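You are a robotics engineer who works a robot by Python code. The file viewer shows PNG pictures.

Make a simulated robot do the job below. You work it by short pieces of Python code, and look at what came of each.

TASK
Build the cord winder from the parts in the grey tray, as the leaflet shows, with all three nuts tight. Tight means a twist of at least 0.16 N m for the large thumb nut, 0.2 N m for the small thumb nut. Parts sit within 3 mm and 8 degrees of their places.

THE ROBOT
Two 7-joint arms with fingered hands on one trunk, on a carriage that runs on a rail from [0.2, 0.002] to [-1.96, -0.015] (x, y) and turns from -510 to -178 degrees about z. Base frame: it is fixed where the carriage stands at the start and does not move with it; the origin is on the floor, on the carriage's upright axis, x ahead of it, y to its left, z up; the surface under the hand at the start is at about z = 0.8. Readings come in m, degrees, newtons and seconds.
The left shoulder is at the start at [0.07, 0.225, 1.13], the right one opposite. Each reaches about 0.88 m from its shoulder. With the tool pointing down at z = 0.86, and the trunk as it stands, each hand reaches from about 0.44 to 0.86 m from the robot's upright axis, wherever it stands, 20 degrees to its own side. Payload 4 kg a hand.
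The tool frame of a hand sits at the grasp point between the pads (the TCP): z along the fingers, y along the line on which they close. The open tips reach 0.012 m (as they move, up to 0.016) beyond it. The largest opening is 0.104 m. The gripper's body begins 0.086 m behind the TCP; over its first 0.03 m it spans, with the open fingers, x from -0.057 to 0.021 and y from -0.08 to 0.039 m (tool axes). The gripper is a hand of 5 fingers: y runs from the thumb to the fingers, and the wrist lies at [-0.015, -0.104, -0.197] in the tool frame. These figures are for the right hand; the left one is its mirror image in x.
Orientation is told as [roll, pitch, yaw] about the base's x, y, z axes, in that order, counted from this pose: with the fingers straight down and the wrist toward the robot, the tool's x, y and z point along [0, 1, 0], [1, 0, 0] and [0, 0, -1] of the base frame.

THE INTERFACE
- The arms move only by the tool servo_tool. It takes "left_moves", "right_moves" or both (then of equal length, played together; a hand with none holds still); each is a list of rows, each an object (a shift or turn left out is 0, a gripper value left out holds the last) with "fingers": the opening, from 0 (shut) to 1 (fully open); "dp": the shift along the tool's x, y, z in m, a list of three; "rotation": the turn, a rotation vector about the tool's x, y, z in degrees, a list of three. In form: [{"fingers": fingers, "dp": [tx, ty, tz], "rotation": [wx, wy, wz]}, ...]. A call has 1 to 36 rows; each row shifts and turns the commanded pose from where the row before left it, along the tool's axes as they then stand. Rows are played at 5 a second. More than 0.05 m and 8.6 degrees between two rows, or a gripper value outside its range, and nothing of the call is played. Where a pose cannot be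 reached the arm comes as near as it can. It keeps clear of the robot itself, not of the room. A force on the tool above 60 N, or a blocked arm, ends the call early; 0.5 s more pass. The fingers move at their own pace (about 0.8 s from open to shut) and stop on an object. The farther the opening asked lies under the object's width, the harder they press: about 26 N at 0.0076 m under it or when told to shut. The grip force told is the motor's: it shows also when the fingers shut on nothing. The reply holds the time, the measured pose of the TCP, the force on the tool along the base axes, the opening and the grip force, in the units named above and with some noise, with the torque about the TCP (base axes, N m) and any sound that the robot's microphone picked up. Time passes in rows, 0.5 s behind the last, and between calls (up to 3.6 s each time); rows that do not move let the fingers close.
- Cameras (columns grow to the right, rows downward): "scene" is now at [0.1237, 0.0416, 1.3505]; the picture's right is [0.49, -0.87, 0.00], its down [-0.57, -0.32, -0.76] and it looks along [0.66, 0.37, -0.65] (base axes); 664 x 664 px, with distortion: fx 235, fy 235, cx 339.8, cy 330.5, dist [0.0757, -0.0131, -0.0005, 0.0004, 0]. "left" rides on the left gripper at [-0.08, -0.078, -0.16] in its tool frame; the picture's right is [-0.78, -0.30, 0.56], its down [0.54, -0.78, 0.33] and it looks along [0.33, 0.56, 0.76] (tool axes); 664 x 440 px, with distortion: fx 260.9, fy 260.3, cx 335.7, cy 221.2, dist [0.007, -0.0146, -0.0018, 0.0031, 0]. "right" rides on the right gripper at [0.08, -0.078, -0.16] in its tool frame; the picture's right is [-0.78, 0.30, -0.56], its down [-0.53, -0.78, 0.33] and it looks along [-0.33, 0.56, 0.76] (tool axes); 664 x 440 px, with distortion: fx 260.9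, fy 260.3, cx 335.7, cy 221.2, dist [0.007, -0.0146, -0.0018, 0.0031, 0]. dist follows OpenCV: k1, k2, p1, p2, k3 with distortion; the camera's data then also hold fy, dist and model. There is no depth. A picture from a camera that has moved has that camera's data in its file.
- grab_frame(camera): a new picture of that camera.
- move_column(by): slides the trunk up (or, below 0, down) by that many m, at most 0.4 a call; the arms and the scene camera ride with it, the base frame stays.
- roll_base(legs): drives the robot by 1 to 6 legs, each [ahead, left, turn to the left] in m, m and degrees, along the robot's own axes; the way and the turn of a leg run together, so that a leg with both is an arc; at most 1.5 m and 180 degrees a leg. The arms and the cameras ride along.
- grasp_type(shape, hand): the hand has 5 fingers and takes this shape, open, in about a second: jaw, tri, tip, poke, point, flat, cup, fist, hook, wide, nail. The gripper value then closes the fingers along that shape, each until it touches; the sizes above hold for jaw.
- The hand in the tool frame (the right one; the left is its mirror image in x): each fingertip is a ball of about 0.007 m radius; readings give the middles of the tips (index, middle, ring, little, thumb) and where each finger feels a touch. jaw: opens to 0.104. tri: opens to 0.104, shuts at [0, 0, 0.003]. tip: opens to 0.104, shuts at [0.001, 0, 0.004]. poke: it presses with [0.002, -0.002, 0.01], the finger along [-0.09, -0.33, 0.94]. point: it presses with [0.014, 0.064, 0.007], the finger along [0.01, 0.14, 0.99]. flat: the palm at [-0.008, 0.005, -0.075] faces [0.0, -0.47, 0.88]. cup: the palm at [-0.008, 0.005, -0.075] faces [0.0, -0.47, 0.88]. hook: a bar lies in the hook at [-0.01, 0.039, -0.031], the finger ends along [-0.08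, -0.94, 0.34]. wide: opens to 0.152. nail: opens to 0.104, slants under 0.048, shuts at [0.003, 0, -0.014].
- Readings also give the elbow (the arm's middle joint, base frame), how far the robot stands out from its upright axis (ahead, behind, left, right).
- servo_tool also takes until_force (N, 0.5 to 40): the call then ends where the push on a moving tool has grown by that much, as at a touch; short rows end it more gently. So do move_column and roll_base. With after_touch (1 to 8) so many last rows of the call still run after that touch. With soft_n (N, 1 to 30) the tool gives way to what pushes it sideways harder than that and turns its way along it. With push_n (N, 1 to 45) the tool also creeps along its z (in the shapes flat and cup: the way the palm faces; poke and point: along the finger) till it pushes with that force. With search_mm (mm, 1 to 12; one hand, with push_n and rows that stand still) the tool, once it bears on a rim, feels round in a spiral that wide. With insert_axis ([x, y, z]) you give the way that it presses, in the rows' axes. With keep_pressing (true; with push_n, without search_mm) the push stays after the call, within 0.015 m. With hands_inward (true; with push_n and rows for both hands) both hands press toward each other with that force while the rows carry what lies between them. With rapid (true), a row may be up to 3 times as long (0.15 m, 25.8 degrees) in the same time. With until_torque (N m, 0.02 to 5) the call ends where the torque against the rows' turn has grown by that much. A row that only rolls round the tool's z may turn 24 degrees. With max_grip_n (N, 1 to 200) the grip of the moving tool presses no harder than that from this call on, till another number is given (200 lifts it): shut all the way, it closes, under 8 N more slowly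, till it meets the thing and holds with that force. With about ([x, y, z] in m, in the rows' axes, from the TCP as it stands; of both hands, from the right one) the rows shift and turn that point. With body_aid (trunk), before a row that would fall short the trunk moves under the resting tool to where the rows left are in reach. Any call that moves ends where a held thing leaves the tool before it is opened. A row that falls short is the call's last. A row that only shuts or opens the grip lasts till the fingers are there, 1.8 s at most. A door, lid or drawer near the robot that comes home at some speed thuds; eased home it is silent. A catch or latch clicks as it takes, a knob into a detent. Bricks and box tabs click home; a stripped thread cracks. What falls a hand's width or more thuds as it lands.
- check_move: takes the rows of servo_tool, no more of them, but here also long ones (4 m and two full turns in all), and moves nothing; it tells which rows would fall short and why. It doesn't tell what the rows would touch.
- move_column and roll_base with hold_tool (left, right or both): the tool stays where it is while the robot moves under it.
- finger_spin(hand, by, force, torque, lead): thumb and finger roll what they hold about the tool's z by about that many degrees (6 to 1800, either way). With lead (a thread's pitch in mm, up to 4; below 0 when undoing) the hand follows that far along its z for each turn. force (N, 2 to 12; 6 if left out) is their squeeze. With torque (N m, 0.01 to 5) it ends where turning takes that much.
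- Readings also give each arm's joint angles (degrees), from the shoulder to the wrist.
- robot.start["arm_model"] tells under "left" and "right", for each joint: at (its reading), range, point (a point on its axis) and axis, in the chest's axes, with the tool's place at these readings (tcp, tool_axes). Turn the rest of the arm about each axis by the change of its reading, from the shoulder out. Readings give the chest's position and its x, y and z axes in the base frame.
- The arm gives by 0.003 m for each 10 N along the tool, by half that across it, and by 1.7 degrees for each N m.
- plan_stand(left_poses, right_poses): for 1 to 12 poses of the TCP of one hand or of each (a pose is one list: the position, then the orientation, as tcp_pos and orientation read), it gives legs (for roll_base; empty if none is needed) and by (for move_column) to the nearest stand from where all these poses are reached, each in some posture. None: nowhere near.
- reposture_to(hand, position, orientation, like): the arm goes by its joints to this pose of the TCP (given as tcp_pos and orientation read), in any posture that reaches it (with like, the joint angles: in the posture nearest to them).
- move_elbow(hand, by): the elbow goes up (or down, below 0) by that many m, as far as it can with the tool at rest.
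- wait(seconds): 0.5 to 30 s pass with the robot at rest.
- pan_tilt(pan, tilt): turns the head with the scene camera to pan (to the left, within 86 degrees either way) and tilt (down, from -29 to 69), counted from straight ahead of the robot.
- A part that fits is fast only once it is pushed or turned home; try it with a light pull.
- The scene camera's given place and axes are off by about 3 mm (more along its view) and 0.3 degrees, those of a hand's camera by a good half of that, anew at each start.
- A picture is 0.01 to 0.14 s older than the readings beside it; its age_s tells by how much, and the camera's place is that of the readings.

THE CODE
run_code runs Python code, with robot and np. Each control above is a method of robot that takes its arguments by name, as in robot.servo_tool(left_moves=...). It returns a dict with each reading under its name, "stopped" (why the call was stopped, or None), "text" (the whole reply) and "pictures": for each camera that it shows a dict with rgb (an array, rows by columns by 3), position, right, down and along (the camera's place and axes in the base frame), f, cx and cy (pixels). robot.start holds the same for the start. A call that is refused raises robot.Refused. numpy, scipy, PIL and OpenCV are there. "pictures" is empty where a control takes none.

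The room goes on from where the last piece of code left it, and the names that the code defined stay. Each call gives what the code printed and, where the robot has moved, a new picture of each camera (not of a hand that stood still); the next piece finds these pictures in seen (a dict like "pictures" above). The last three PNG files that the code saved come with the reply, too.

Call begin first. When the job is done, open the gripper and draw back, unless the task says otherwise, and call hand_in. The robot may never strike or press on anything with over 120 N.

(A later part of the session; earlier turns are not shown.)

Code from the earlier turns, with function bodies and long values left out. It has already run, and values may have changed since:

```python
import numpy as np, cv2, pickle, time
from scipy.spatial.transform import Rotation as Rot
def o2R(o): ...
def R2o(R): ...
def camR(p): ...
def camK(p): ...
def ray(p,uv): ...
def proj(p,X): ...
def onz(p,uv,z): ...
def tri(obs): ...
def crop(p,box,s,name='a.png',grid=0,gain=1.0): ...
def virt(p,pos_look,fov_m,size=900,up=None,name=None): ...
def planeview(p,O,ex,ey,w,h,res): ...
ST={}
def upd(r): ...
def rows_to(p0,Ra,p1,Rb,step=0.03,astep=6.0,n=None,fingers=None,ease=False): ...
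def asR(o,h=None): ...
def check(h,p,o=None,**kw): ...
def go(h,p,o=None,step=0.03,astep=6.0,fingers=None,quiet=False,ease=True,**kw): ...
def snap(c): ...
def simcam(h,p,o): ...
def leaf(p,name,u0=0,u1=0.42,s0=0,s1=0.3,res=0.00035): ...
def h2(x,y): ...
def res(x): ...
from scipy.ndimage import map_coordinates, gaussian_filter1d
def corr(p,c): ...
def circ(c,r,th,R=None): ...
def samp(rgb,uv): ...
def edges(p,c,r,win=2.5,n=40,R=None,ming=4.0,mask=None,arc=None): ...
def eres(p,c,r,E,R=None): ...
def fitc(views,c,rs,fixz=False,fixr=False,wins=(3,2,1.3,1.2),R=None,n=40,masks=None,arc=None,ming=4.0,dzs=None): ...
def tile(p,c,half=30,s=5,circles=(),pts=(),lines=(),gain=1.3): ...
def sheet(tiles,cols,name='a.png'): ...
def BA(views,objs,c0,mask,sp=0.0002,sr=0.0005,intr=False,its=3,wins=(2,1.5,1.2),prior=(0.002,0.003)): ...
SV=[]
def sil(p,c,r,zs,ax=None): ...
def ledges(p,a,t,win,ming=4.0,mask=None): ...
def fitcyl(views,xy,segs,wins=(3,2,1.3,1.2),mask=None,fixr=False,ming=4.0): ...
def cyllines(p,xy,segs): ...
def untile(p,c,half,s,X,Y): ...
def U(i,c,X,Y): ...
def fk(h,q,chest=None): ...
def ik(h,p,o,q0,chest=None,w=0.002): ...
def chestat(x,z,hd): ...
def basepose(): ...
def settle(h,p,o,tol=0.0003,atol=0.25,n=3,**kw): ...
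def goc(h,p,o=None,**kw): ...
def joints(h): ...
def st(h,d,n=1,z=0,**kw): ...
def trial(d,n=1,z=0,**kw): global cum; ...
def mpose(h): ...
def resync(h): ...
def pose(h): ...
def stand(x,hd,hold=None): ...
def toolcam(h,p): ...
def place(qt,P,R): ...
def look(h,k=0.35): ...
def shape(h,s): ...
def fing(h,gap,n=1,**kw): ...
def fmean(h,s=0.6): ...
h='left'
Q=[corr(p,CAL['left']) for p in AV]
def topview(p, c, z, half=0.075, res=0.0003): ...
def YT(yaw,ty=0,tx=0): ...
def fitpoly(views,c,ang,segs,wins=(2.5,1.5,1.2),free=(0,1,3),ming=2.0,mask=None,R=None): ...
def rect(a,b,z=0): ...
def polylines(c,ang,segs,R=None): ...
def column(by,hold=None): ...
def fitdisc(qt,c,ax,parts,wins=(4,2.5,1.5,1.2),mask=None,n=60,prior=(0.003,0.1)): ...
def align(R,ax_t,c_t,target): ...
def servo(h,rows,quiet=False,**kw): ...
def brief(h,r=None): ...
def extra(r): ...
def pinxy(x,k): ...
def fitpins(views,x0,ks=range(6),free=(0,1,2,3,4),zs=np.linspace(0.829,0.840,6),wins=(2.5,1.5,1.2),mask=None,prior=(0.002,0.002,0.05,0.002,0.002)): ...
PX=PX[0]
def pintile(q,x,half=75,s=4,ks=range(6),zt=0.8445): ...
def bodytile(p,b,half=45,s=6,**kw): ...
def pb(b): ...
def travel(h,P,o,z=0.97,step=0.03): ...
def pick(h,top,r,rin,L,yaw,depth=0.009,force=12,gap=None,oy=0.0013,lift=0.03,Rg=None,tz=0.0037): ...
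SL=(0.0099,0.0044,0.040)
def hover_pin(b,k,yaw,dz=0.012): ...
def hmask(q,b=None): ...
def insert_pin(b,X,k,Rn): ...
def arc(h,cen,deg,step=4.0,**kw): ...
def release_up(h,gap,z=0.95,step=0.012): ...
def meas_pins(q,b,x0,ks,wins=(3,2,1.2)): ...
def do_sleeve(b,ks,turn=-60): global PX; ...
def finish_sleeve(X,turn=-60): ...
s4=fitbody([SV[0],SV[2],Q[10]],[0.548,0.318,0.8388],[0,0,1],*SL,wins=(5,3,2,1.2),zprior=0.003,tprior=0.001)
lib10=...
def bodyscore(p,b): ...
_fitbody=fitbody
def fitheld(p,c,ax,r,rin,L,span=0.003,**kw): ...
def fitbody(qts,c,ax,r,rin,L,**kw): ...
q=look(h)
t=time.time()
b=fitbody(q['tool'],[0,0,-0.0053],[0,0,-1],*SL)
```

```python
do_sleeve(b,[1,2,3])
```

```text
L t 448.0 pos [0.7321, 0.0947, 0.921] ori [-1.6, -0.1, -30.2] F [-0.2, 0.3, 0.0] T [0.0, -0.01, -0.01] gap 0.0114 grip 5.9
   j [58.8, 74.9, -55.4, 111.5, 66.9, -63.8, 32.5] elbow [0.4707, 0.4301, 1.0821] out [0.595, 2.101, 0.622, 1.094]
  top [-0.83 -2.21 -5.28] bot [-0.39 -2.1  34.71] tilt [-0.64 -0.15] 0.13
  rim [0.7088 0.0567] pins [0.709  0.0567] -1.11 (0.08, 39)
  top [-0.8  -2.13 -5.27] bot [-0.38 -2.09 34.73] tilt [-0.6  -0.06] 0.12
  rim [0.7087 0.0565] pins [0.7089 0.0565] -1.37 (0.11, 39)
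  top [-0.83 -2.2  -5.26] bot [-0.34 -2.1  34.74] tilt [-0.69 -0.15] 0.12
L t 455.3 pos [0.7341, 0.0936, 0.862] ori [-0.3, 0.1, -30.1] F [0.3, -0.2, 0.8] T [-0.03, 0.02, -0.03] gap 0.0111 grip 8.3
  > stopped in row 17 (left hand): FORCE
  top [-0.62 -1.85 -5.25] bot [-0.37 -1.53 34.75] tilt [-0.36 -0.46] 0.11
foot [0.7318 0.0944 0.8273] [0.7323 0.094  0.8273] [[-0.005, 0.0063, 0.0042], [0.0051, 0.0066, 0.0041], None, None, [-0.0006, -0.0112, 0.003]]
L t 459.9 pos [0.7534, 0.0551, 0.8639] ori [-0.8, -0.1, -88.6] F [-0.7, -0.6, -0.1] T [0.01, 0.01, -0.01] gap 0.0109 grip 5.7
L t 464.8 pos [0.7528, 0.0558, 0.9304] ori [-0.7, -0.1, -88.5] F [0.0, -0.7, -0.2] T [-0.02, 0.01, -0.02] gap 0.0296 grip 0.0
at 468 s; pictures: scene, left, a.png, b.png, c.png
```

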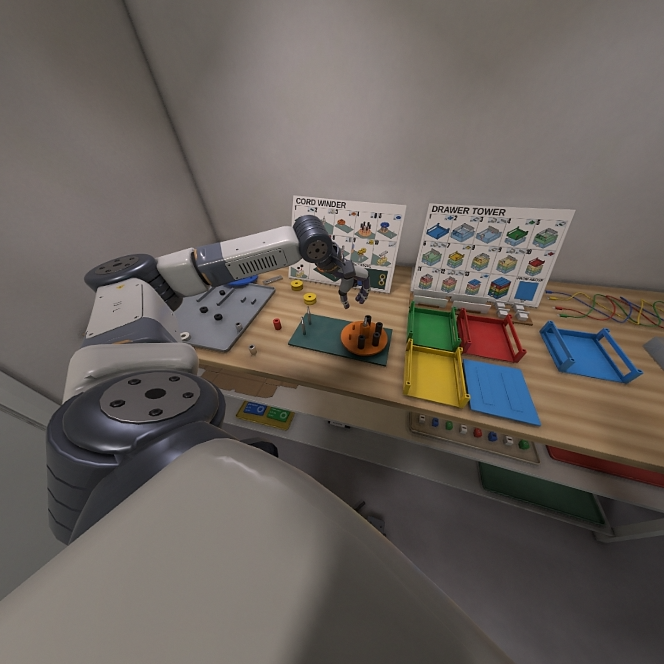

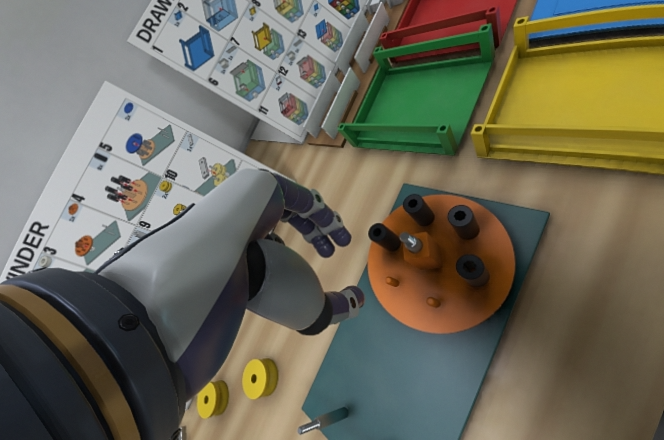

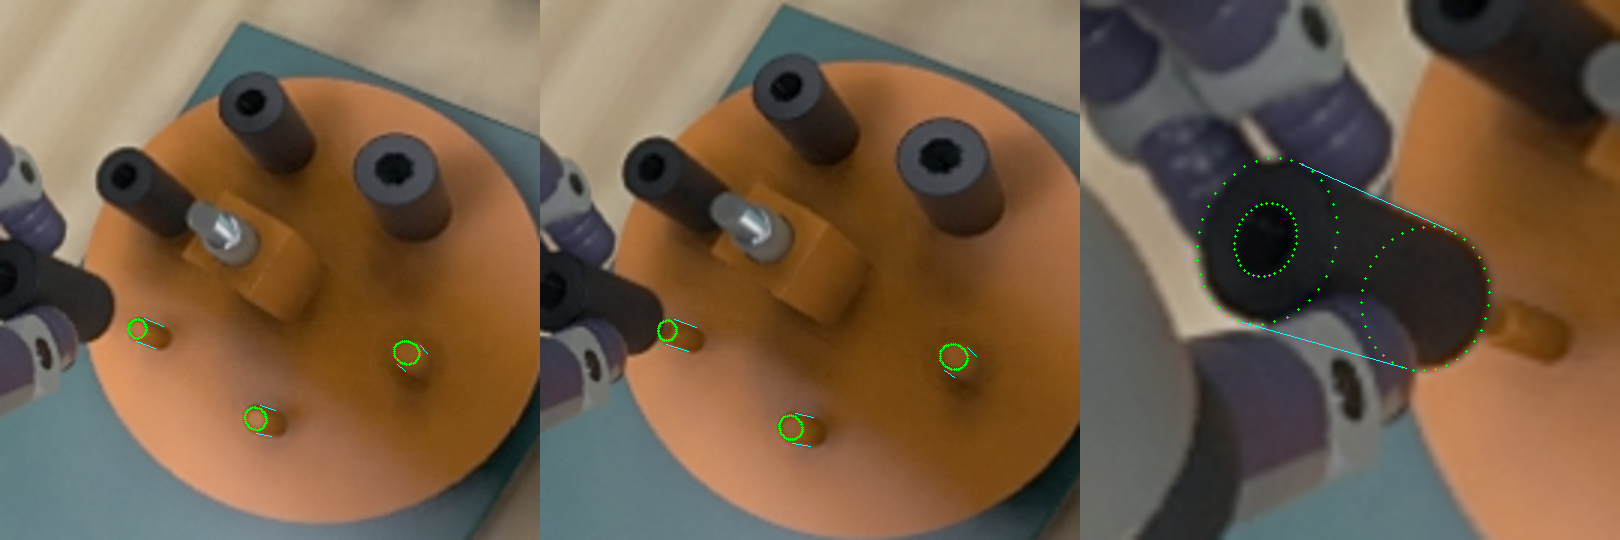

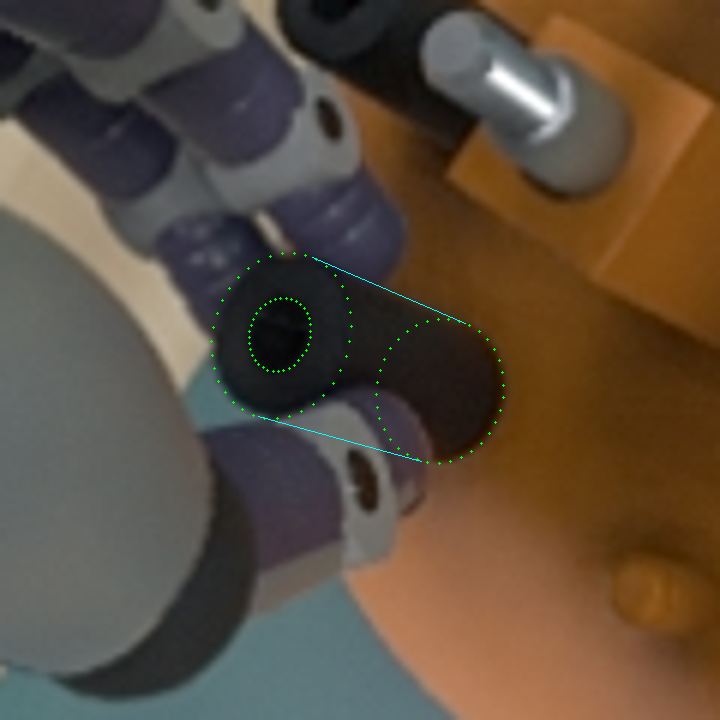

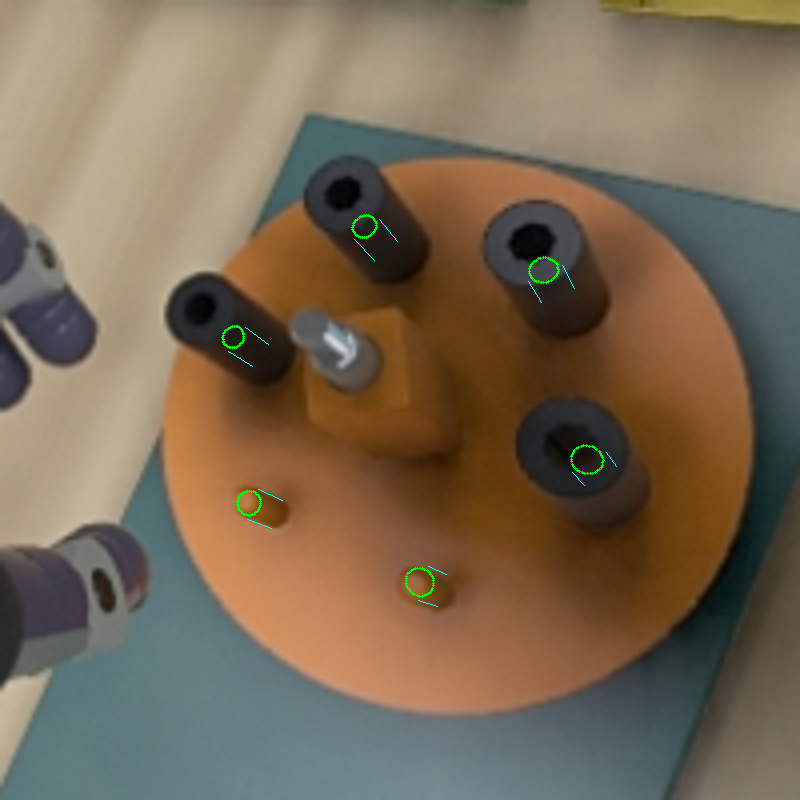

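```python
goc(h,[0.70,0.25,0.99],[0,0,-20],quiet=True); goc(h,[0.68,0.50,0.99],[0,0,10],quiet=True); joints(h)
stand(0.197,-15,hold='left'); column(-0.07,'left'); joints(h)
WV=[]
for P,Rw in (([0.66,0.74,0.95],YT(0,20)),([0.66,0.79,0.91],YT(0,38)),([0.58,0.78,0.92],YT(-10,35)),([0.72,0.78,0.92],YT(30,25))):
    t=check(h,P,Rw).split('\n')[0]
    if not t.startswith('every'): print(P,t); continue
    go(h,P,Rw,step=0.02,astep=4,until_force=6); joints(h); WV.append(look(h))
sheet([q['rgb'] for q in WV],2)
```

```text
j [63.9, 120.2, -68.4, 98.5, 90.4, -51.4, 19.9] elbow [0.2557, 0.5048, 1.202] out [0.489, 2.101, 0.766, 1.094]
stand [  0.195 -14.892] chest z 1.1287 None
chest [0.1941, 0.0023, 1.0577] None
   j [64.6, 121.7, -54.4, 110.4, 94.5, -62.9, 20.9] elbow [0.2574, 0.5267, 1.1385] out [0.489, 2.324, 0.672, 0.75]
L t 489.4 pos [0.6604, 0.7402, 0.9506] ori [20.0, 0.3, -0.2] F [0.0, -0.2, 0.0] T [-0.03, -0.01, 0.0] gap 0.0296 grip 0.1
   j [70.4, 117.4, -69.9, 75.6, 98.5, -53.5, -32.1] elbow [0.2768, 0.5362, 1.1103] out [0.489, 2.324, 0.876, 0.75]
L t 492.6 pos [0.6598, 0.7896, 0.9087] ori [38.0, -0.1, 0.2] F [0.5, -0.6, -0.1] T [-0.01, 0.0, 0.01] gap 0.0296 grip 0.0
   j [67.4, 118.2, -80.6, 79.3, 80.6, -33.4, -23.9] elbow [0.2731, 0.5332, 1.1166] out [0.489, 2.324, 0.907, 0.75]
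L t 496.3 pos [0.5809, 0.783, 0.9177] ori [35.4, 0.0, -9.8] F [-0.5, 0.1, 0.3] T [0.01, 0.01, 0.0] gap 0.0296 grip 0.1
   j [78.8, 130.2, -84.8, 84.0, 101.6, -38.2, -55.2] elbow [0.1951, 0.5172, 1.1013] out [0.489, 2.324, 0.878, 0.75]
L t 502.4 pos [0.7196, 0.779, 0.9195] ori [25.0, 0.0, 30.1] F [-0.7, 0.0, -0.9] T [-0.03, -0.04, 0.0] gap 0.0296 grip 0.1
   j [55.0, 101.7, -57.8, 64.5, 66.2, -58.2, 10.1] elbow [0.3724, 0.5345, 1.0983] out [0.489, 2.324, 0.931, 0.75]
at 502 s; pictures: scene, right, left, a.png
```

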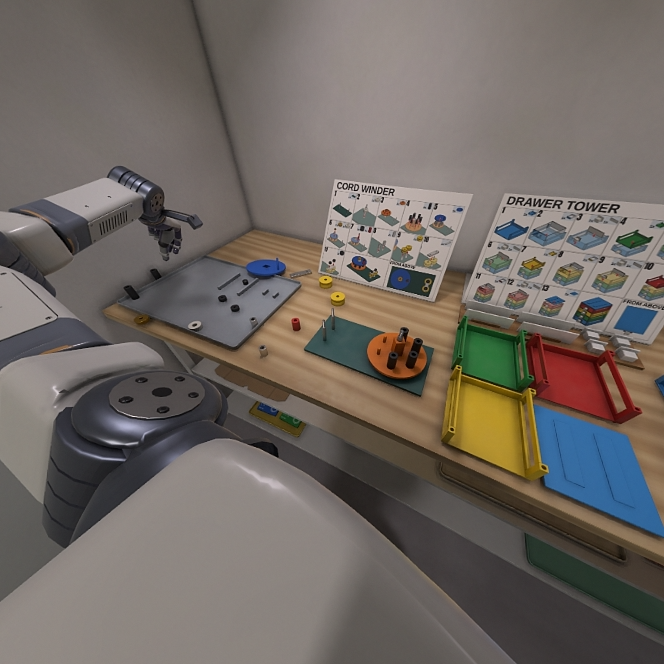

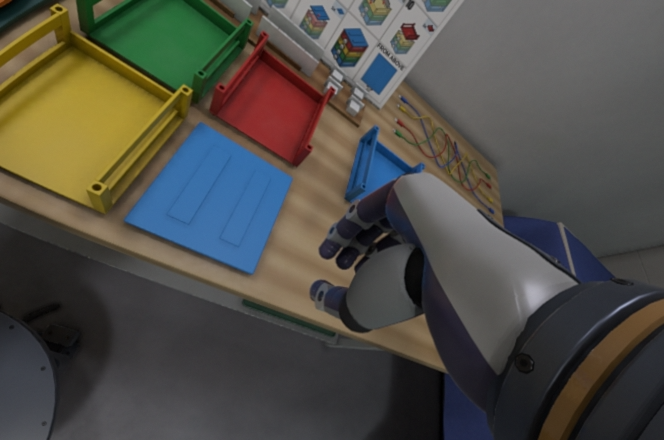

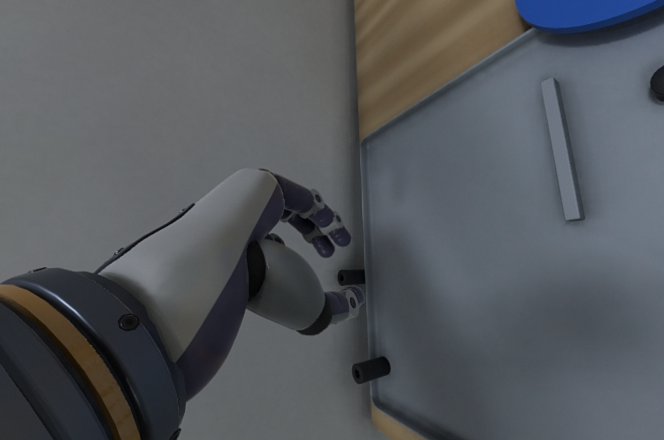

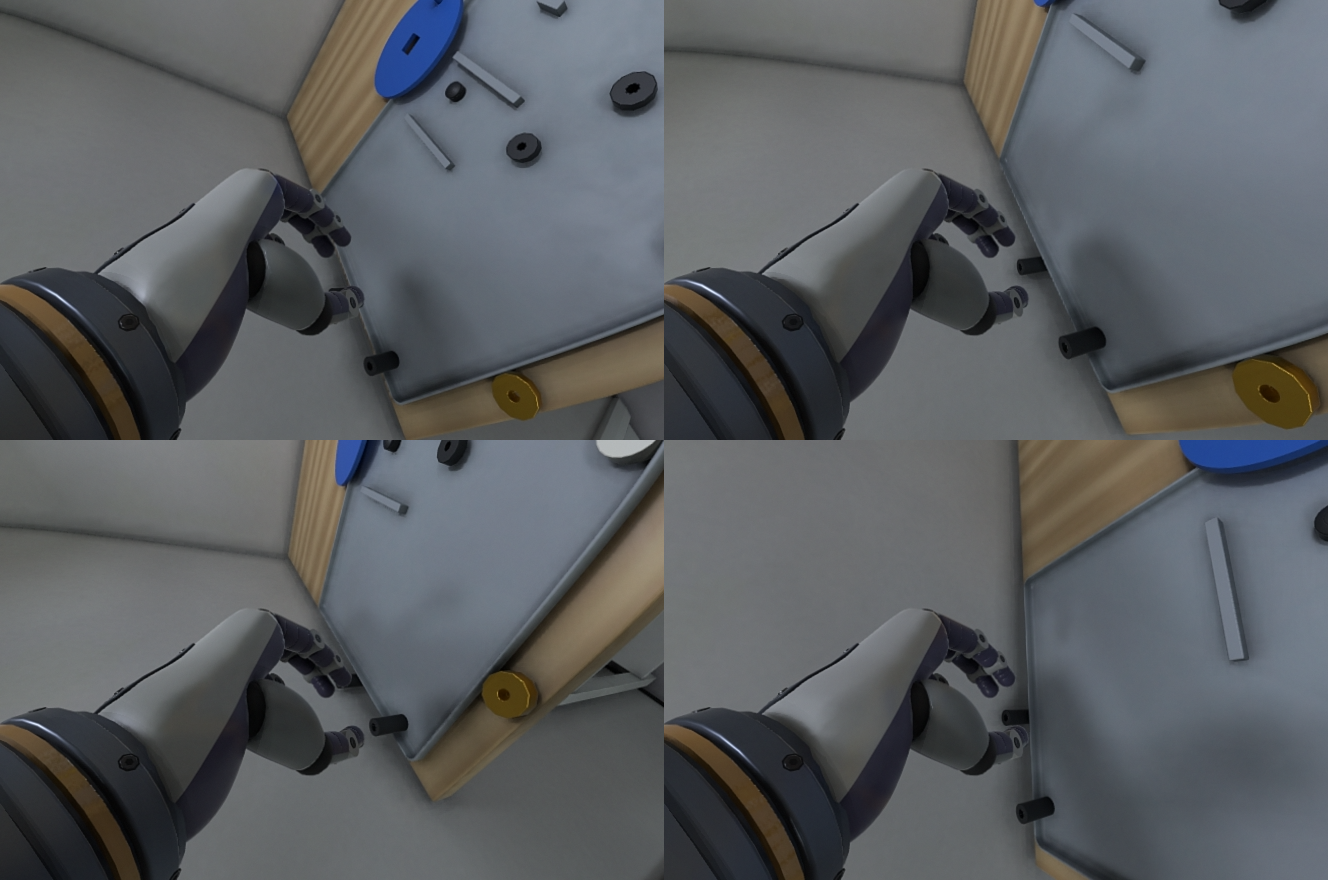

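```python
b5=_fitbody(WV+[Q[0],Q[6]],[0.606,0.8627,0.8428],[0,0,1],*SL,wins=(4,3,2,1.2),zprior=0.003,tprior=1); pb(b5)
X6=tri([(WV[1],(1021-664,266)),(WV[3],(341,277)),(Q[8],h2(748,406)),(Q[9],h2(537,715)),(Q[3],(988-664,556-440)),(Q[1],(896-664,380))]); print(X6)
V6=[WV[1],WV[3],Q[8],Q[9],Q[3],Q[1]]
b6=_fitbody(V6,X6[0],[0,0,1],*SL,wins=(3,2,1.2),zprior=0.003,tprior=1); pb(b6)
sheet([bodytile(q,b6,32,6,gain=1.8) for q in V6]+[bodytile(q,b5,32,6,gain=1.8) for q in WV[:3]],3)
# wall corner line (vertical) from several views
def plane_of(p,u1,u2): n=np.cross(ray(p,u1),ray(p,u2)); n/=np.linalg.norm(n); return n,np.dot(n,p['position'])
Ls=[(Q[6],h2(575,190),h2(372,0)),(Q[9],h2(610,207),h2(397,0)),(Q[10],h2(440,301),h2(0,38)),(WV[0],(275,113),(0,13)),(WV[1],(285,82),(0,50)),(WV[2],(270,115),(0,86)),(Q[0],(215,121),(0,23))]
A=[];B_=[]
for p,u1,u2 in Ls:
    for u in (u1,u2):
        d=ray(p,u); n=np.array([-d[1],d[0]]); n/=np.linalg.norm(n); A.append(n); B_.append(np.dot(n,p['position'][:2]))
sol=np.linalg.lstsq(np.array(A),np.array(B_),rcond=None)[0]; print('wall corner',sol,np.array(A)@sol-B_)
print('table edge',onz(Q[8],h2(1165,5),0.799),onz(Q[8],h2(900,290),0.799),onz(Q[8],h2(720,480),0.799),onz(WV[1],(1125-664,432),0.799),onz(WV[2],(434,800-440),0.799))
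```

```text
top [605.65 859.45 843.77] bot [605.61 859.89 803.78] tilt [ 0.06 -0.63] 0.3
(array([0.7067, 0.8915, 0.8368]), [0.76, 1.66, 0.11, 0.63, 1.29, 1.18])
  top [706.83 890.41 838.33] bot [707.13 892.02 798.37] tilt [-0.44 -2.31] 0.32
wall corner [1.2022 0.9068] [ 0.0106  0.0001  0.0102  0.0039  0.0084  0.0037  0.006  -0.0008  0.0028  0.0025  0.0064  0.0019  0.0058 -0.0609]
table edge [1.098 0.898 0.799] [0.8451 0.8915 0.799 ] [0.6469 0.8879 0.799 ] [0.5278 0.8935 0.799 ] [0.5259 0.8875 0.799 ]
at 502 s; pictures: a.png
```

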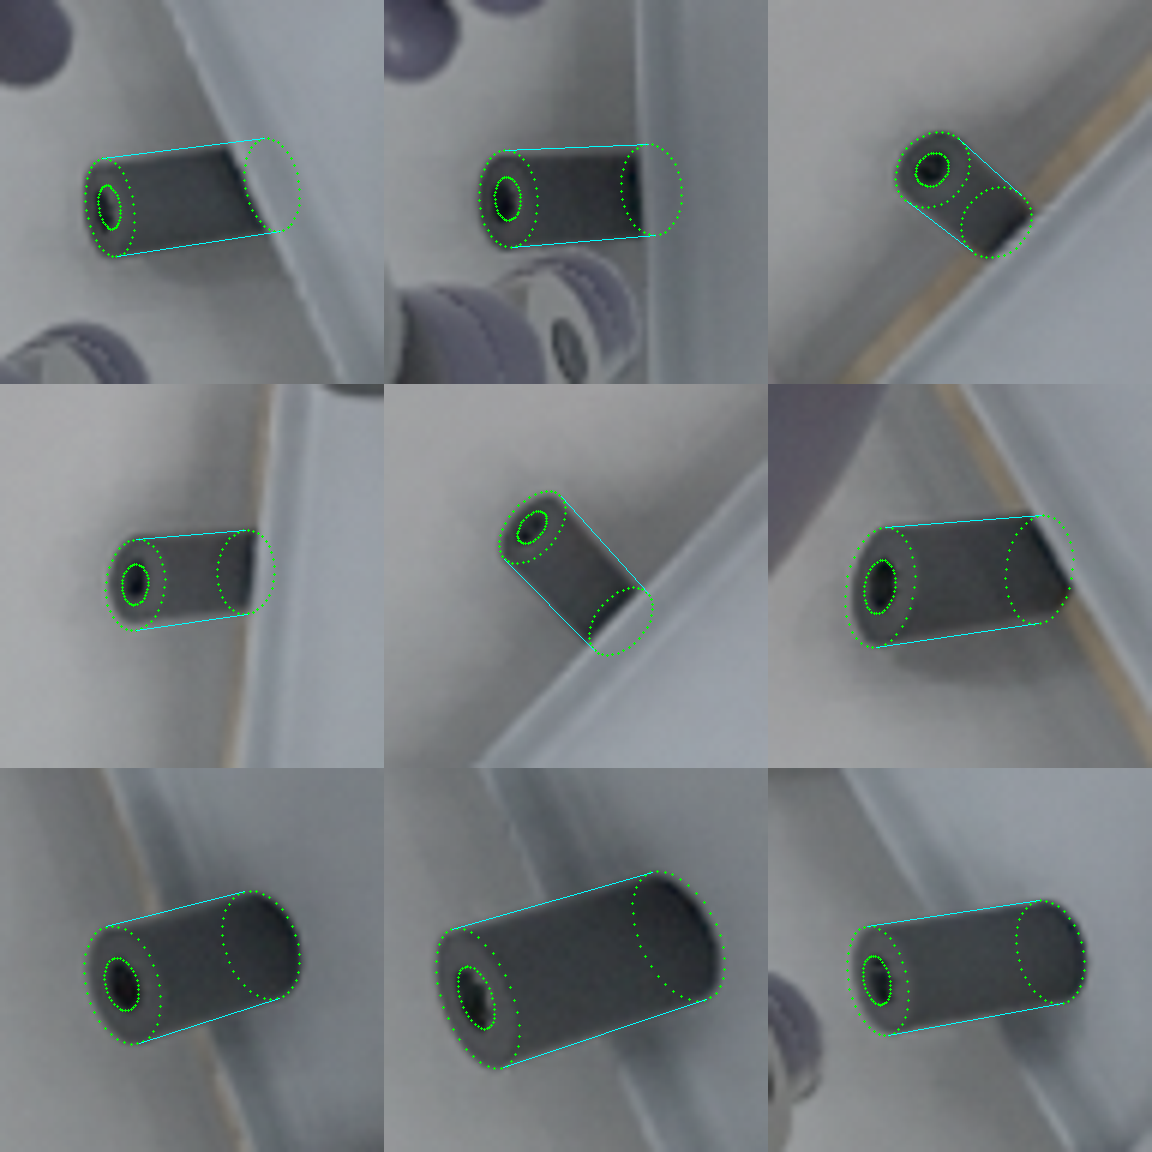

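```python
A_=np.array(A)[:12]; Bb=np.array(B_)[:12]; sol=np.linalg.lstsq(A_,Bb,rcond=None)[0]; print('wall corner',sol,A_@sol-Bb)
goc(h,[0.62,0.77,0.92],YT(0,40),step=0.02,astep=4)
shape(h,'tip'); fing(h,0.038,1)
Rw=YT(0,40)
c5=np.r_[b5['c'][:2],0.8430]
def tipTCP(top,Rw,depth=0.011): return np.array(top)-[0,0,depth]-Rw@[0,0,0.0035]
T5=tipTCP(c5,Rw); zt=Rw[:,2]
for P in (T5-zt*0.06,T5,tipTCP(b6['c'],Rw)): print(P,check(h,P,Rw).split('\n')[0][:200])
goc(h,T5-zt*0.06,Rw,step=0.015); q1=look(h)
goc(h,T5-zt*0.03,Rw,step=0.01,until_force=3); q2=look(h); joints(h); print(ST['left_fingertips'])
for q in (q1,q2): pb(_fitbody(q,c5,[0,0,1],*SL,tprior=0.0005,zprior=0.003))
bb=_fitbody([q1,q2]+WV,c5,[0,0,1],*SL,tprior=0.0005,zprior=0.003); pb(bb)
sheet([bodytile(q,bb,70,4,gain=1.8) for q in (q1,q2)],2)
```

```text
wall corner [1.2128 0.9075] [ 0.0055 -0.0051  0.0045 -0.002   0.002  -0.0027  0.0021 -0.0047 -0.0008 -0.0011  0.0035 -0.0011]
L t 505.2 pos [0.6206, 0.7684, 0.9201] ori [40.1, 0.0, -0.2] F [0.2, 0.4, -0.8] T [0.02, -0.02, 0.01] gap 0.0296 grip 0.0
L t 508.0 pos [0.6201, 0.7686, 0.92] ori [40.1, 0.0, -0.1] F [-0.3, -0.3, 0.5] T [0.03, 0.0, -0.03] gap 0.039 grip 0.0
[0.6057 0.8186 0.8806] every row is in reach
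[0.6057 0.8572 0.8347] every row is in reach
[0.7068 0.8882 0.83  ] every row is in reach
L t 509.9 pos [0.6041, 0.8188, 0.8802] ori [40.1, 0.1, -0.1] F [-0.3, -0.4, -0.1] T [-0.01, 0.02, -0.02] gap 0.0391 grip 0.0
L t 511.7 pos [0.6062, 0.8383, 0.8576] ori [40.1, 0.0, -0.1] F [-0.3, -0.8, 0.3] T [0.03, -0.01, 0.02] gap 0.0391 grip 0.0
   j [68.3, 119.9, -93.8, 73.4, 94.2, -20.1, -38.6] elbow [0.2642, 0.5314, 1.1164] out [0.489, 2.324, 0.937, 0.75]
[[0.0002, 0.0264, 0.0038], [0.0085, -0.0033, -0.0468], [0.0254, -0.0065, -0.0556], [0.0362, -0.0086, -0.062], [0.0005, -0.0281, 0.0038]]
  top [606.34 862.27 841.44] bot [606.34 862.26 801.44] tilt [0. 0.] 0.21
  top [605.43 861.77 841.31] bot [605.43 861.76 801.31] tilt [0.   0.01] 0.24
  top [605.46 860.42 842.78] bot [605.46 860.42 802.78] tilt [ 0. -0.] 0.33
at 512 s; pictures: scene, left, a.png
```

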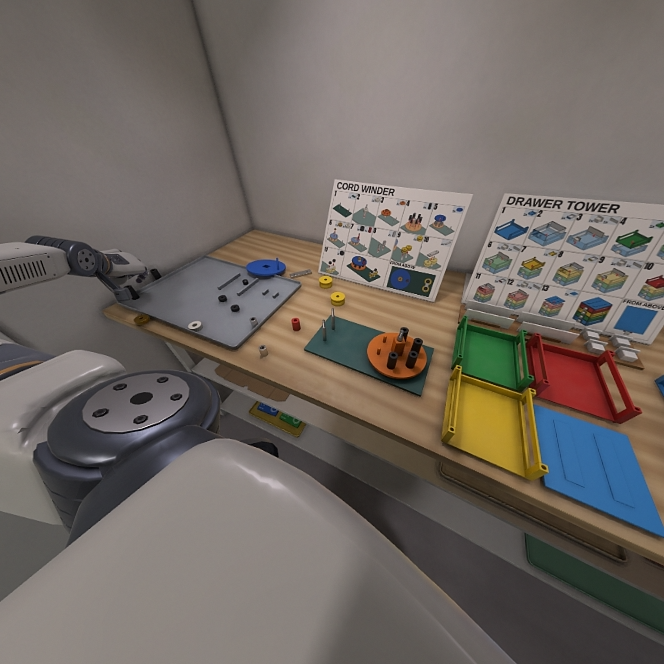

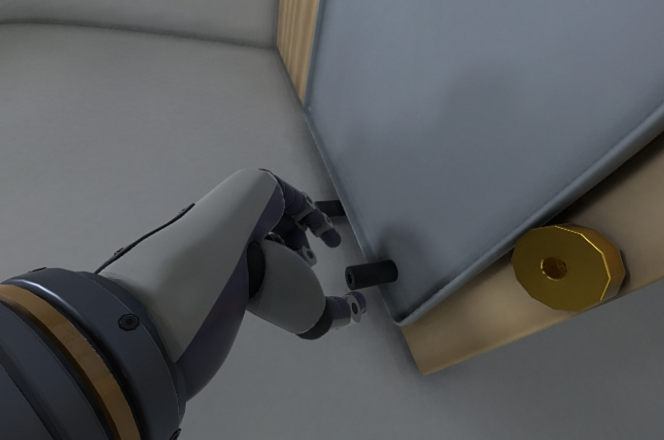

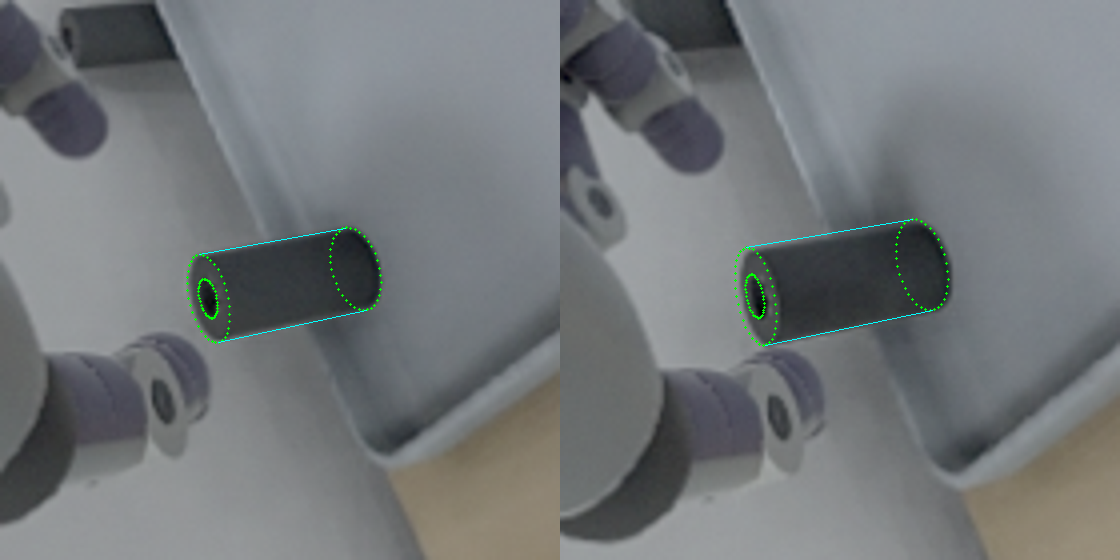

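```python
c5=np.array([0.6056,0.8615,0.8435]); T5=tipTCP(c5,Rw)
r=go(h,T5,Rw,step=0.004,until_force=2.5); q1=look(h)
assert not r['stopped']
fing(h,0,1,max_grip_n=6); servo(h,[{}]*3); print(ST.get('left_touch'),ST['left_fingertips']); q2=look(h)
P,R=pose(h); b=fitbody(q2['tool'],R.T@(c5-P),R.T@[0,0,1.],*SL,zprior=0.002); pb(b)
sheet([tile(q1,c5-[0,0,0.02],45,6,gain=1.8),bodytile(q2['tool'],b,45,6,gain=1.8)],2)
```

```text
L t 514.2 pos [0.6065, 0.8587, 0.8357] ori [40.1, 0.1, -0.2] F [0.3, 0.4, 0.2] T [0.0, -0.01, -0.03] gap 0.0391 grip 0.0
L t 516.2 pos [0.6062, 0.8588, 0.8361] ori [40.1, 0.0, -0.1] F [0.0, -0.6, 0.3] T [0.0, -0.01, -0.02] gap 0.0125 grip 6.2
L t 516.9 pos [0.6063, 0.8587, 0.836] ori [40.1, 0.0, -0.1] F [-0.1, 0.0, -1.9] T [0.0, 0.01, 0.02] gap 0.0126 grip 6.0
[[-0.0012, 0.0103, 0.0034], None, None, None, [0.0004, -0.0091, 0.0034]] [[0.0004, 0.0144, 0.0038], [0.008, -0.0025, -0.0582], [0.0246, -0.0057, -0.0636], [0.0361, -0.0053, -0.0696], [-0.0003, -0.0136, 0.0035]]
  top [ 7.29  1.92 -1.98] bot [-19.02   1.35  28.14] tilt [41.14  0.82] 0.16
at 517 s; pictures: scene, left, a.png
```

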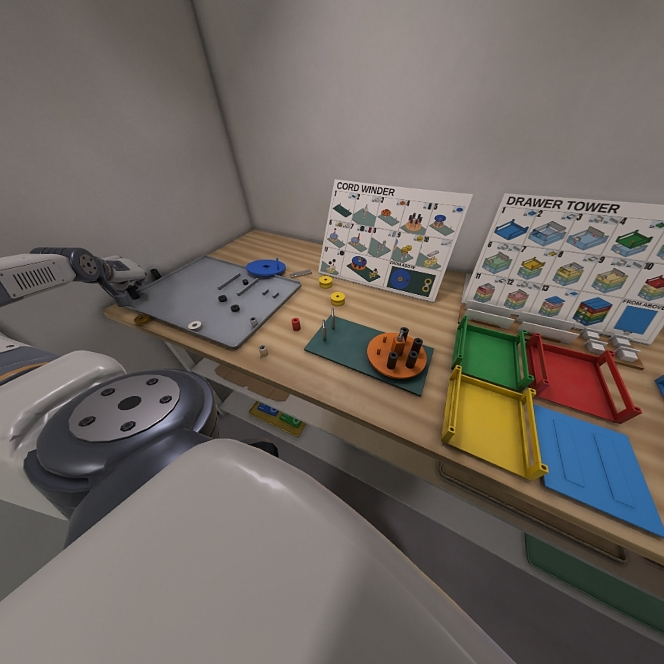

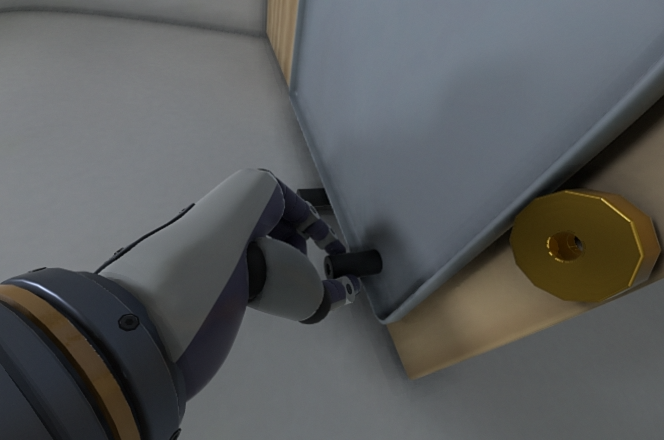

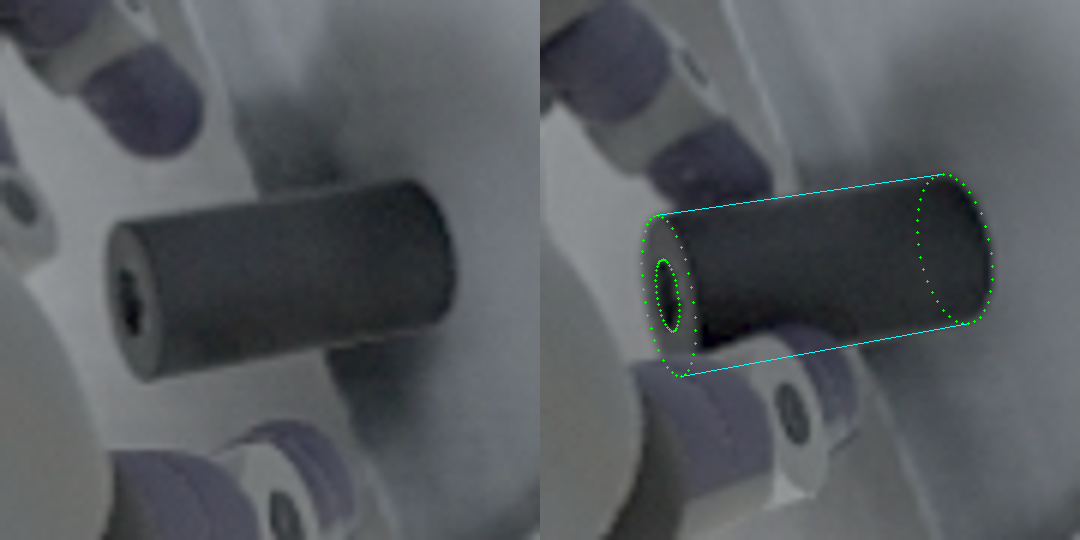

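```python
def restand(b,xy,floor=0.8028):
    P,R=pose(h)
    go(h,P+[0,-0.003,0.025],R,step=0.005,until_force=4)
    goc(h,[xy[0],xy[1],P[2]+0.03],R,step=0.015); q=look(h)
    b=fitbody(q['tool'],b['c'],b['ax'],*SL,zprior=0.002); pb(b); print(ST.get('left_touch'))
    Pt,Rt=align(R,b['ax'],b['bot'],[xy[0],xy[1],floor]); print(R2o(Rt))
    sheet([bodytile(q['tool'],b,45,6,gain=1.8)],1,'b.png')
    assert np.degrees(np.linalg.norm(Rot.from_matrix(R.T@Rt).as_rotvec()))<8
    go(h,Pt+[0,0,0.007],Rt,step=0.008)
    r=go(h,Pt+[0,0,-0.005],Rt,step=0.0008,ease=False,until_force=1.5)
    P,R=pose(h); print('foot',P+R@b['bot'])
    assert r['stopped']
    fing(h,0.038,2); go(h,P-R[:,2]*0.04,R,step=0.008); q=look(h)
    bb=_fitbody(q,[xy[0],xy[1],floor+0.04],[0,0,1],*SL,wins=(5,3,2,1.2),zprior=0.0003,tprior=0.001); pb(bb)
    sheet([bodytile(q,bb,45,6,gain=1.8)],1,'c.png'); return bb
bb5=restand(b,[0.64,0.72])
```

```text
L t 519.2 pos [0.6059, 0.8551, 0.8608] ori [40.1, 0.0, -0.1] F [-0.6, -0.1, 0.7] T [0.0, 0.02, 0.0] gap 0.0137 grip 6.3
L t 522.2 pos [0.6409, 0.7206, 0.8644] ori [40.1, 0.0, -0.1] F [-0.2, -0.2, -0.7] T [-0.01, -0.02, -0.02] gap 0.0137 grip 6.1
  top [ 7.45  1.97 -2.04] bot [-18.59   0.55  28.28] tilt [40.63  2.03] 0.11
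[[-0.0019, 0.0095, 0.0041], None, None, None, [0.0006, -0.0089, 0.0027]]
[40.6617 -2.0283 -0.0117]
L t 523.7 pos [0.6373, 0.7153, 0.8437] ori [40.8, -1.8, -0.1] F [-0.1, 0.7, 0.2] T [0.01, 0.02, -0.02] gap 0.0144 grip 5.8
L t 527.0 pos [0.6375, 0.7147, 0.836] ori [40.8, -1.8, -0.1] F [0.5, -0.9, 1.8] T [0.01, -0.01, 0.01] gap 0.0136 grip 6.1
  > stopped in row 14 (left hand): FORCE
foot [0.6399 0.72   0.8025]
L t 528.7 pos [0.6375, 0.7149, 0.8359] ori [40.8, -1.8, -0.1] F [-0.7, 0.6, -0.4] T [0.0, -0.03, 0.0] gap 0.0362 grip 0.1
L t 530.7 pos [0.6376, 0.6905, 0.865] ori [40.8, -1.8, -0.1] F [-0.1, -0.4, 0.0] T [0.01, 0.02, 0.01] gap 0.0362 grip 0.0
  top [638.62 717.25 842.76] bot [638.61 717.25 802.76] tilt [0.01 0.01] 0.2
at 531 s; pictures: scene, left, b.png, c.png
```

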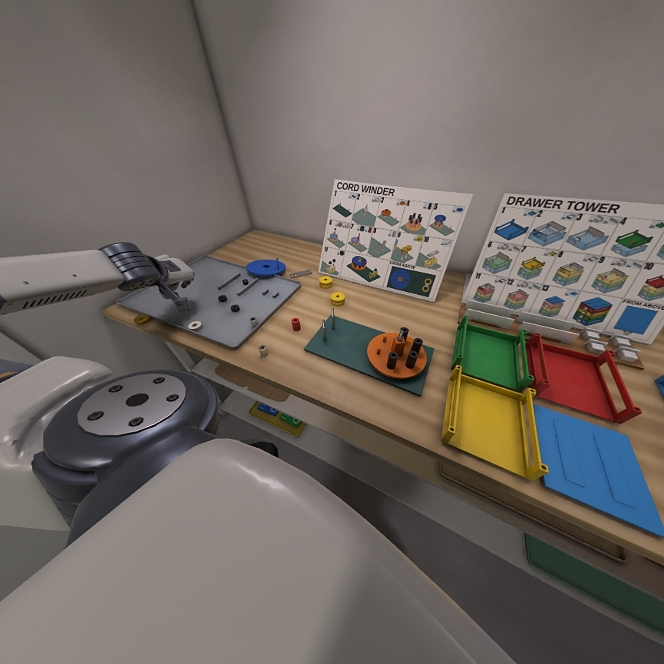

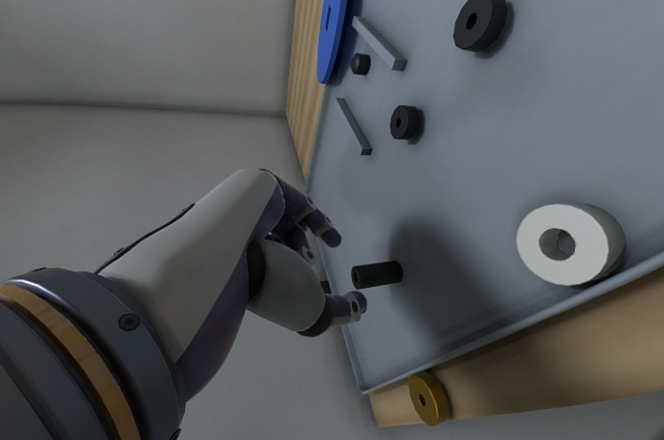

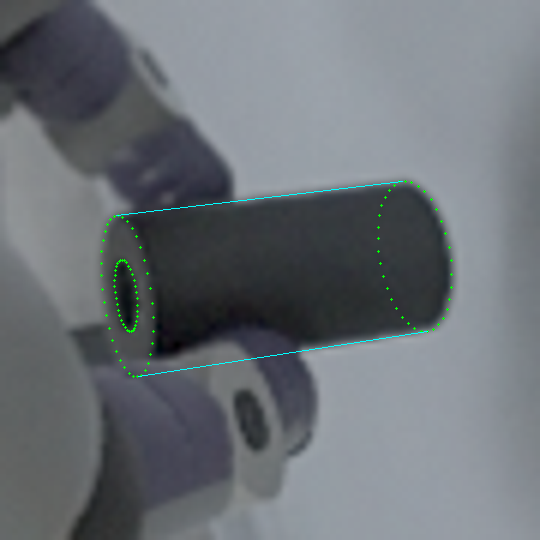

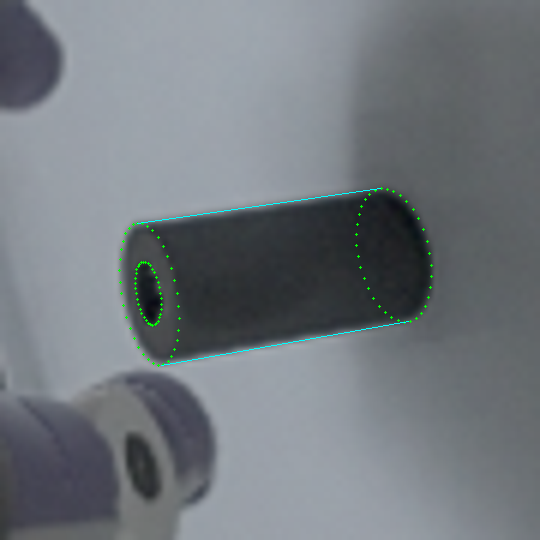

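```python
goc(h,[0.64,0.68,0.93],[0,0,15],step=0.02,astep=4); shape(h,'tri')
b=pick(h,[0.639,0.7175,0.8428],*SL,yaw=25,force=8)
```

```text
L t 533.9 pos [0.64, 0.6796, 0.9283] ori [0.1, 0.1, 14.8] F [0.2, 0.0, 0.6] T [0.03, -0.03, -0.06] gap 0.0362 grip 0.1
L t 541.7 pos [0.6376, 0.7167, 0.887] ori [-0.1, 0.1, 25.0] F [0.3, 0.1, -0.1] T [0.0, -0.02, 0.04] gap 0.0362 grip 0.1
   j [68.6, 120.7, -80.4, 80.1, 102.7, -46.2, -0.6] elbow [0.2551, 0.53, 1.1206] out [0.489, 2.324, 0.867, 0.75]
  top [638.72 717.27 842.8 ] bot [638.73 717.28 802.8 ] tilt [-0.01 -0.02] 0.11
  top [638.65 717.45 842.8 ] bot [638.69 717.6  802.8 ] tilt [-0.06 -0.22] 0.13
L t 547.7 pos [0.6373, 0.7154, 0.8371] ori [-0.1, 0.1, 25.1] F [-0.4, -0.3, -0.1] T [-0.02, -0.02, -0.02] gap 0.0118 grip 5.9
  touch [[-0.0055, 0.006, 0.0035], [0.0069, 0.0061, 0.0047], None, None, [0.0008, -0.0104, 0.0031]]
  top [ 0.9  -1.19 -5.42] bot [ 0.96 -1.02 34.58] tilt [-0.08 -0.24] 0.09
L t 549.6 pos [0.6365, 0.7178, 0.8666] ori [-0.1, 0.1, 25.1] F [0.8, -0.1, -0.1] T [0.01, -0.01, 0.03] gap 0.0118 grip 5.9
  top [ 1.01 -1.32 -5.42] bot [ 1.07 -0.93 34.58] tilt [-0.1  -0.56] 0.09
at 550 s; pictures: scene, left, a.png
```

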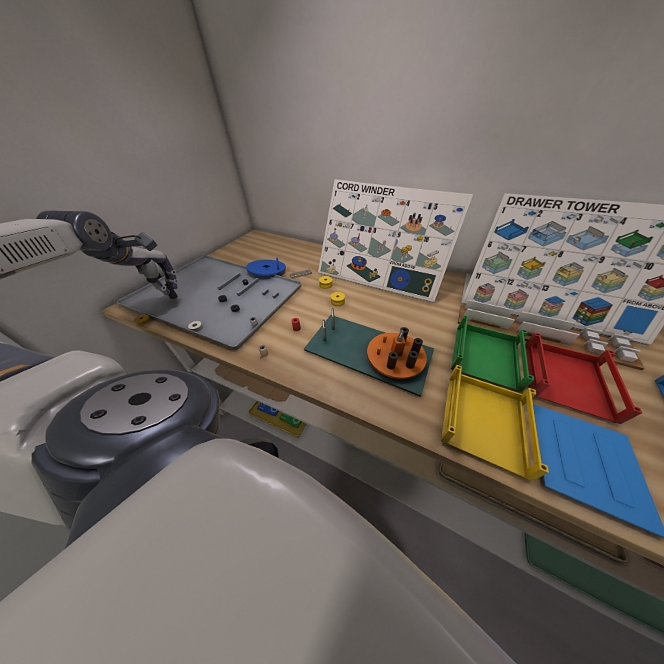

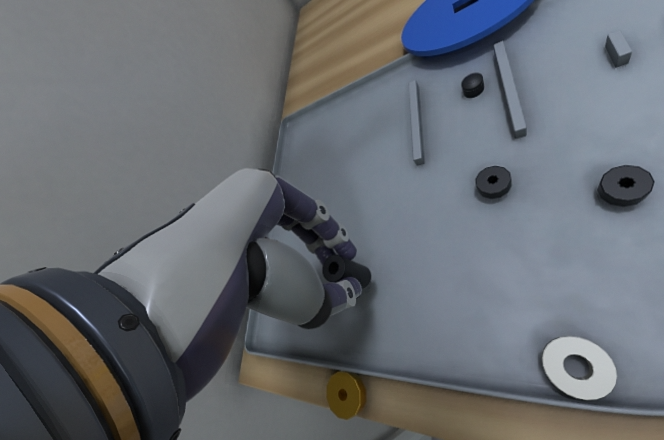

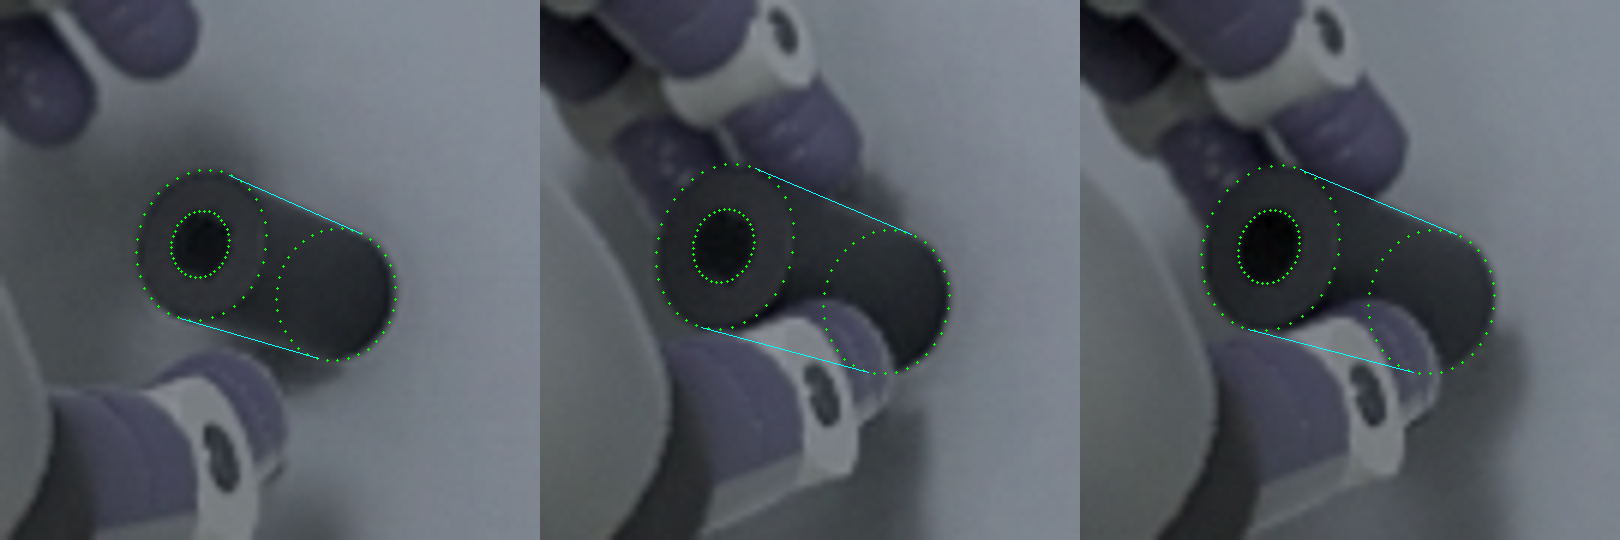

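```python
def to_plate_stand():
    P,R=pose(h); goc(h,[P[0],P[1],max(P[2],0.96)],R,step=0.02,quiet=True); goc(h,[0.68,0.50,0.97],[0,0,10],quiet=True)
    column(1.13-ST['chest position'][2],'left'); stand(0.09,-25,hold='left'); joints(h)
def to_far_stand(hd=-15):
    P,R=pose(h); goc(h,[P[0],P[1],max(P[2],0.98)],R,step=0.02,quiet=True); goc(h,[0.68,0.50,0.99],[0,0,10],quiet=True)
    stand(0.197,hd,hold='left'); column(1.06-ST['chest position'][2],'left'); joints(h)
to_plate_stand()
PX[2]=np.radians(-1)
do_sleeve(b,[1,2])
```

```text
chest [0.1951, 0.0022, 1.1282] None
stand [  0.092 -24.771] chest z 1.1291 None
   j [57.4, 121.1, -69.5, 99.4, 91.9, -44.2, 21.2] elbow [0.2607, 0.5038, 1.2183] out [0.489, 2.109, 0.764, 1.082]
L t 566.0 pos [0.7301, 0.0932, 0.9204] ori [-0.1, 0.6, -30.2] F [0.4, -1.0, -0.7] T [-0.03, -0.02, -0.01] gap 0.0117 grip 5.5
   j [53.8, 72.2, -49.3, 112.0, 63.9, -67.7, 32.2] elbow [0.4742, 0.4213, 1.0678] out [0.596, 2.109, 0.619, 1.082]
  top [ 1.12 -1.22 -5.42] bot [ 1.21 -1.21 34.58] tilt [-0.12 -0.  ] 0.11
  rim [0.7086 0.0568] pins [0.7087 0.0567] -1.61 (0.06, 27)
  top [ 1.1  -1.24 -5.41] bot [ 1.24 -1.2  34.59] tilt [-0.19 -0.06] 0.09
  rim [0.7088 0.0572] pins [0.7088 0.0569] -1.56 (0.03, 27)
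  top [ 1.11 -1.25 -5.4 ] bot [ 1.27 -1.18 34.6 ] tilt [-0.22 -0.1 ] 0.1
L t 573.3 pos [0.7317, 0.0926, 0.8593] ori [-0.1, -0.1, -30.4] F [0.1, -0.2, 1.0] T [0.01, -0.01, 0.01] gap 0.0123 grip 7.3
  > stopped in row 18 (left hand): FORCE
  top [ 2.17  0.53 -5.4 ] bot [ 1.47 -0.81 34.57] tilt [1.01 1.93] 0.1
foot [0.7319 0.0944 0.8247] [0.7323 0.0944 0.8247] [[-0.0053, 0.006, 0.0033], [0.0073, 0.0072, 0.0046], None, None, [0.0021, -0.0096, 0.0019]]
L t 577.8 pos [0.7516, 0.0563, 0.8628] ori [0.0, -0.1, -88.4] F [0.0, 0.4, -0.7] T [-0.02, 0.0, 0.0] gap 0.0087 grip 5.3
L t 582.8 pos [0.7527, 0.0551, 0.9299] ori [0.1, 0.0, -88.3] F [-1.0, 0.6, -0.2] T [0.02, 0.0, -0.01] gap 0.0284 grip 0.1
at 586 s; pictures: scene, right, left, a.png, b.png, c.png
```

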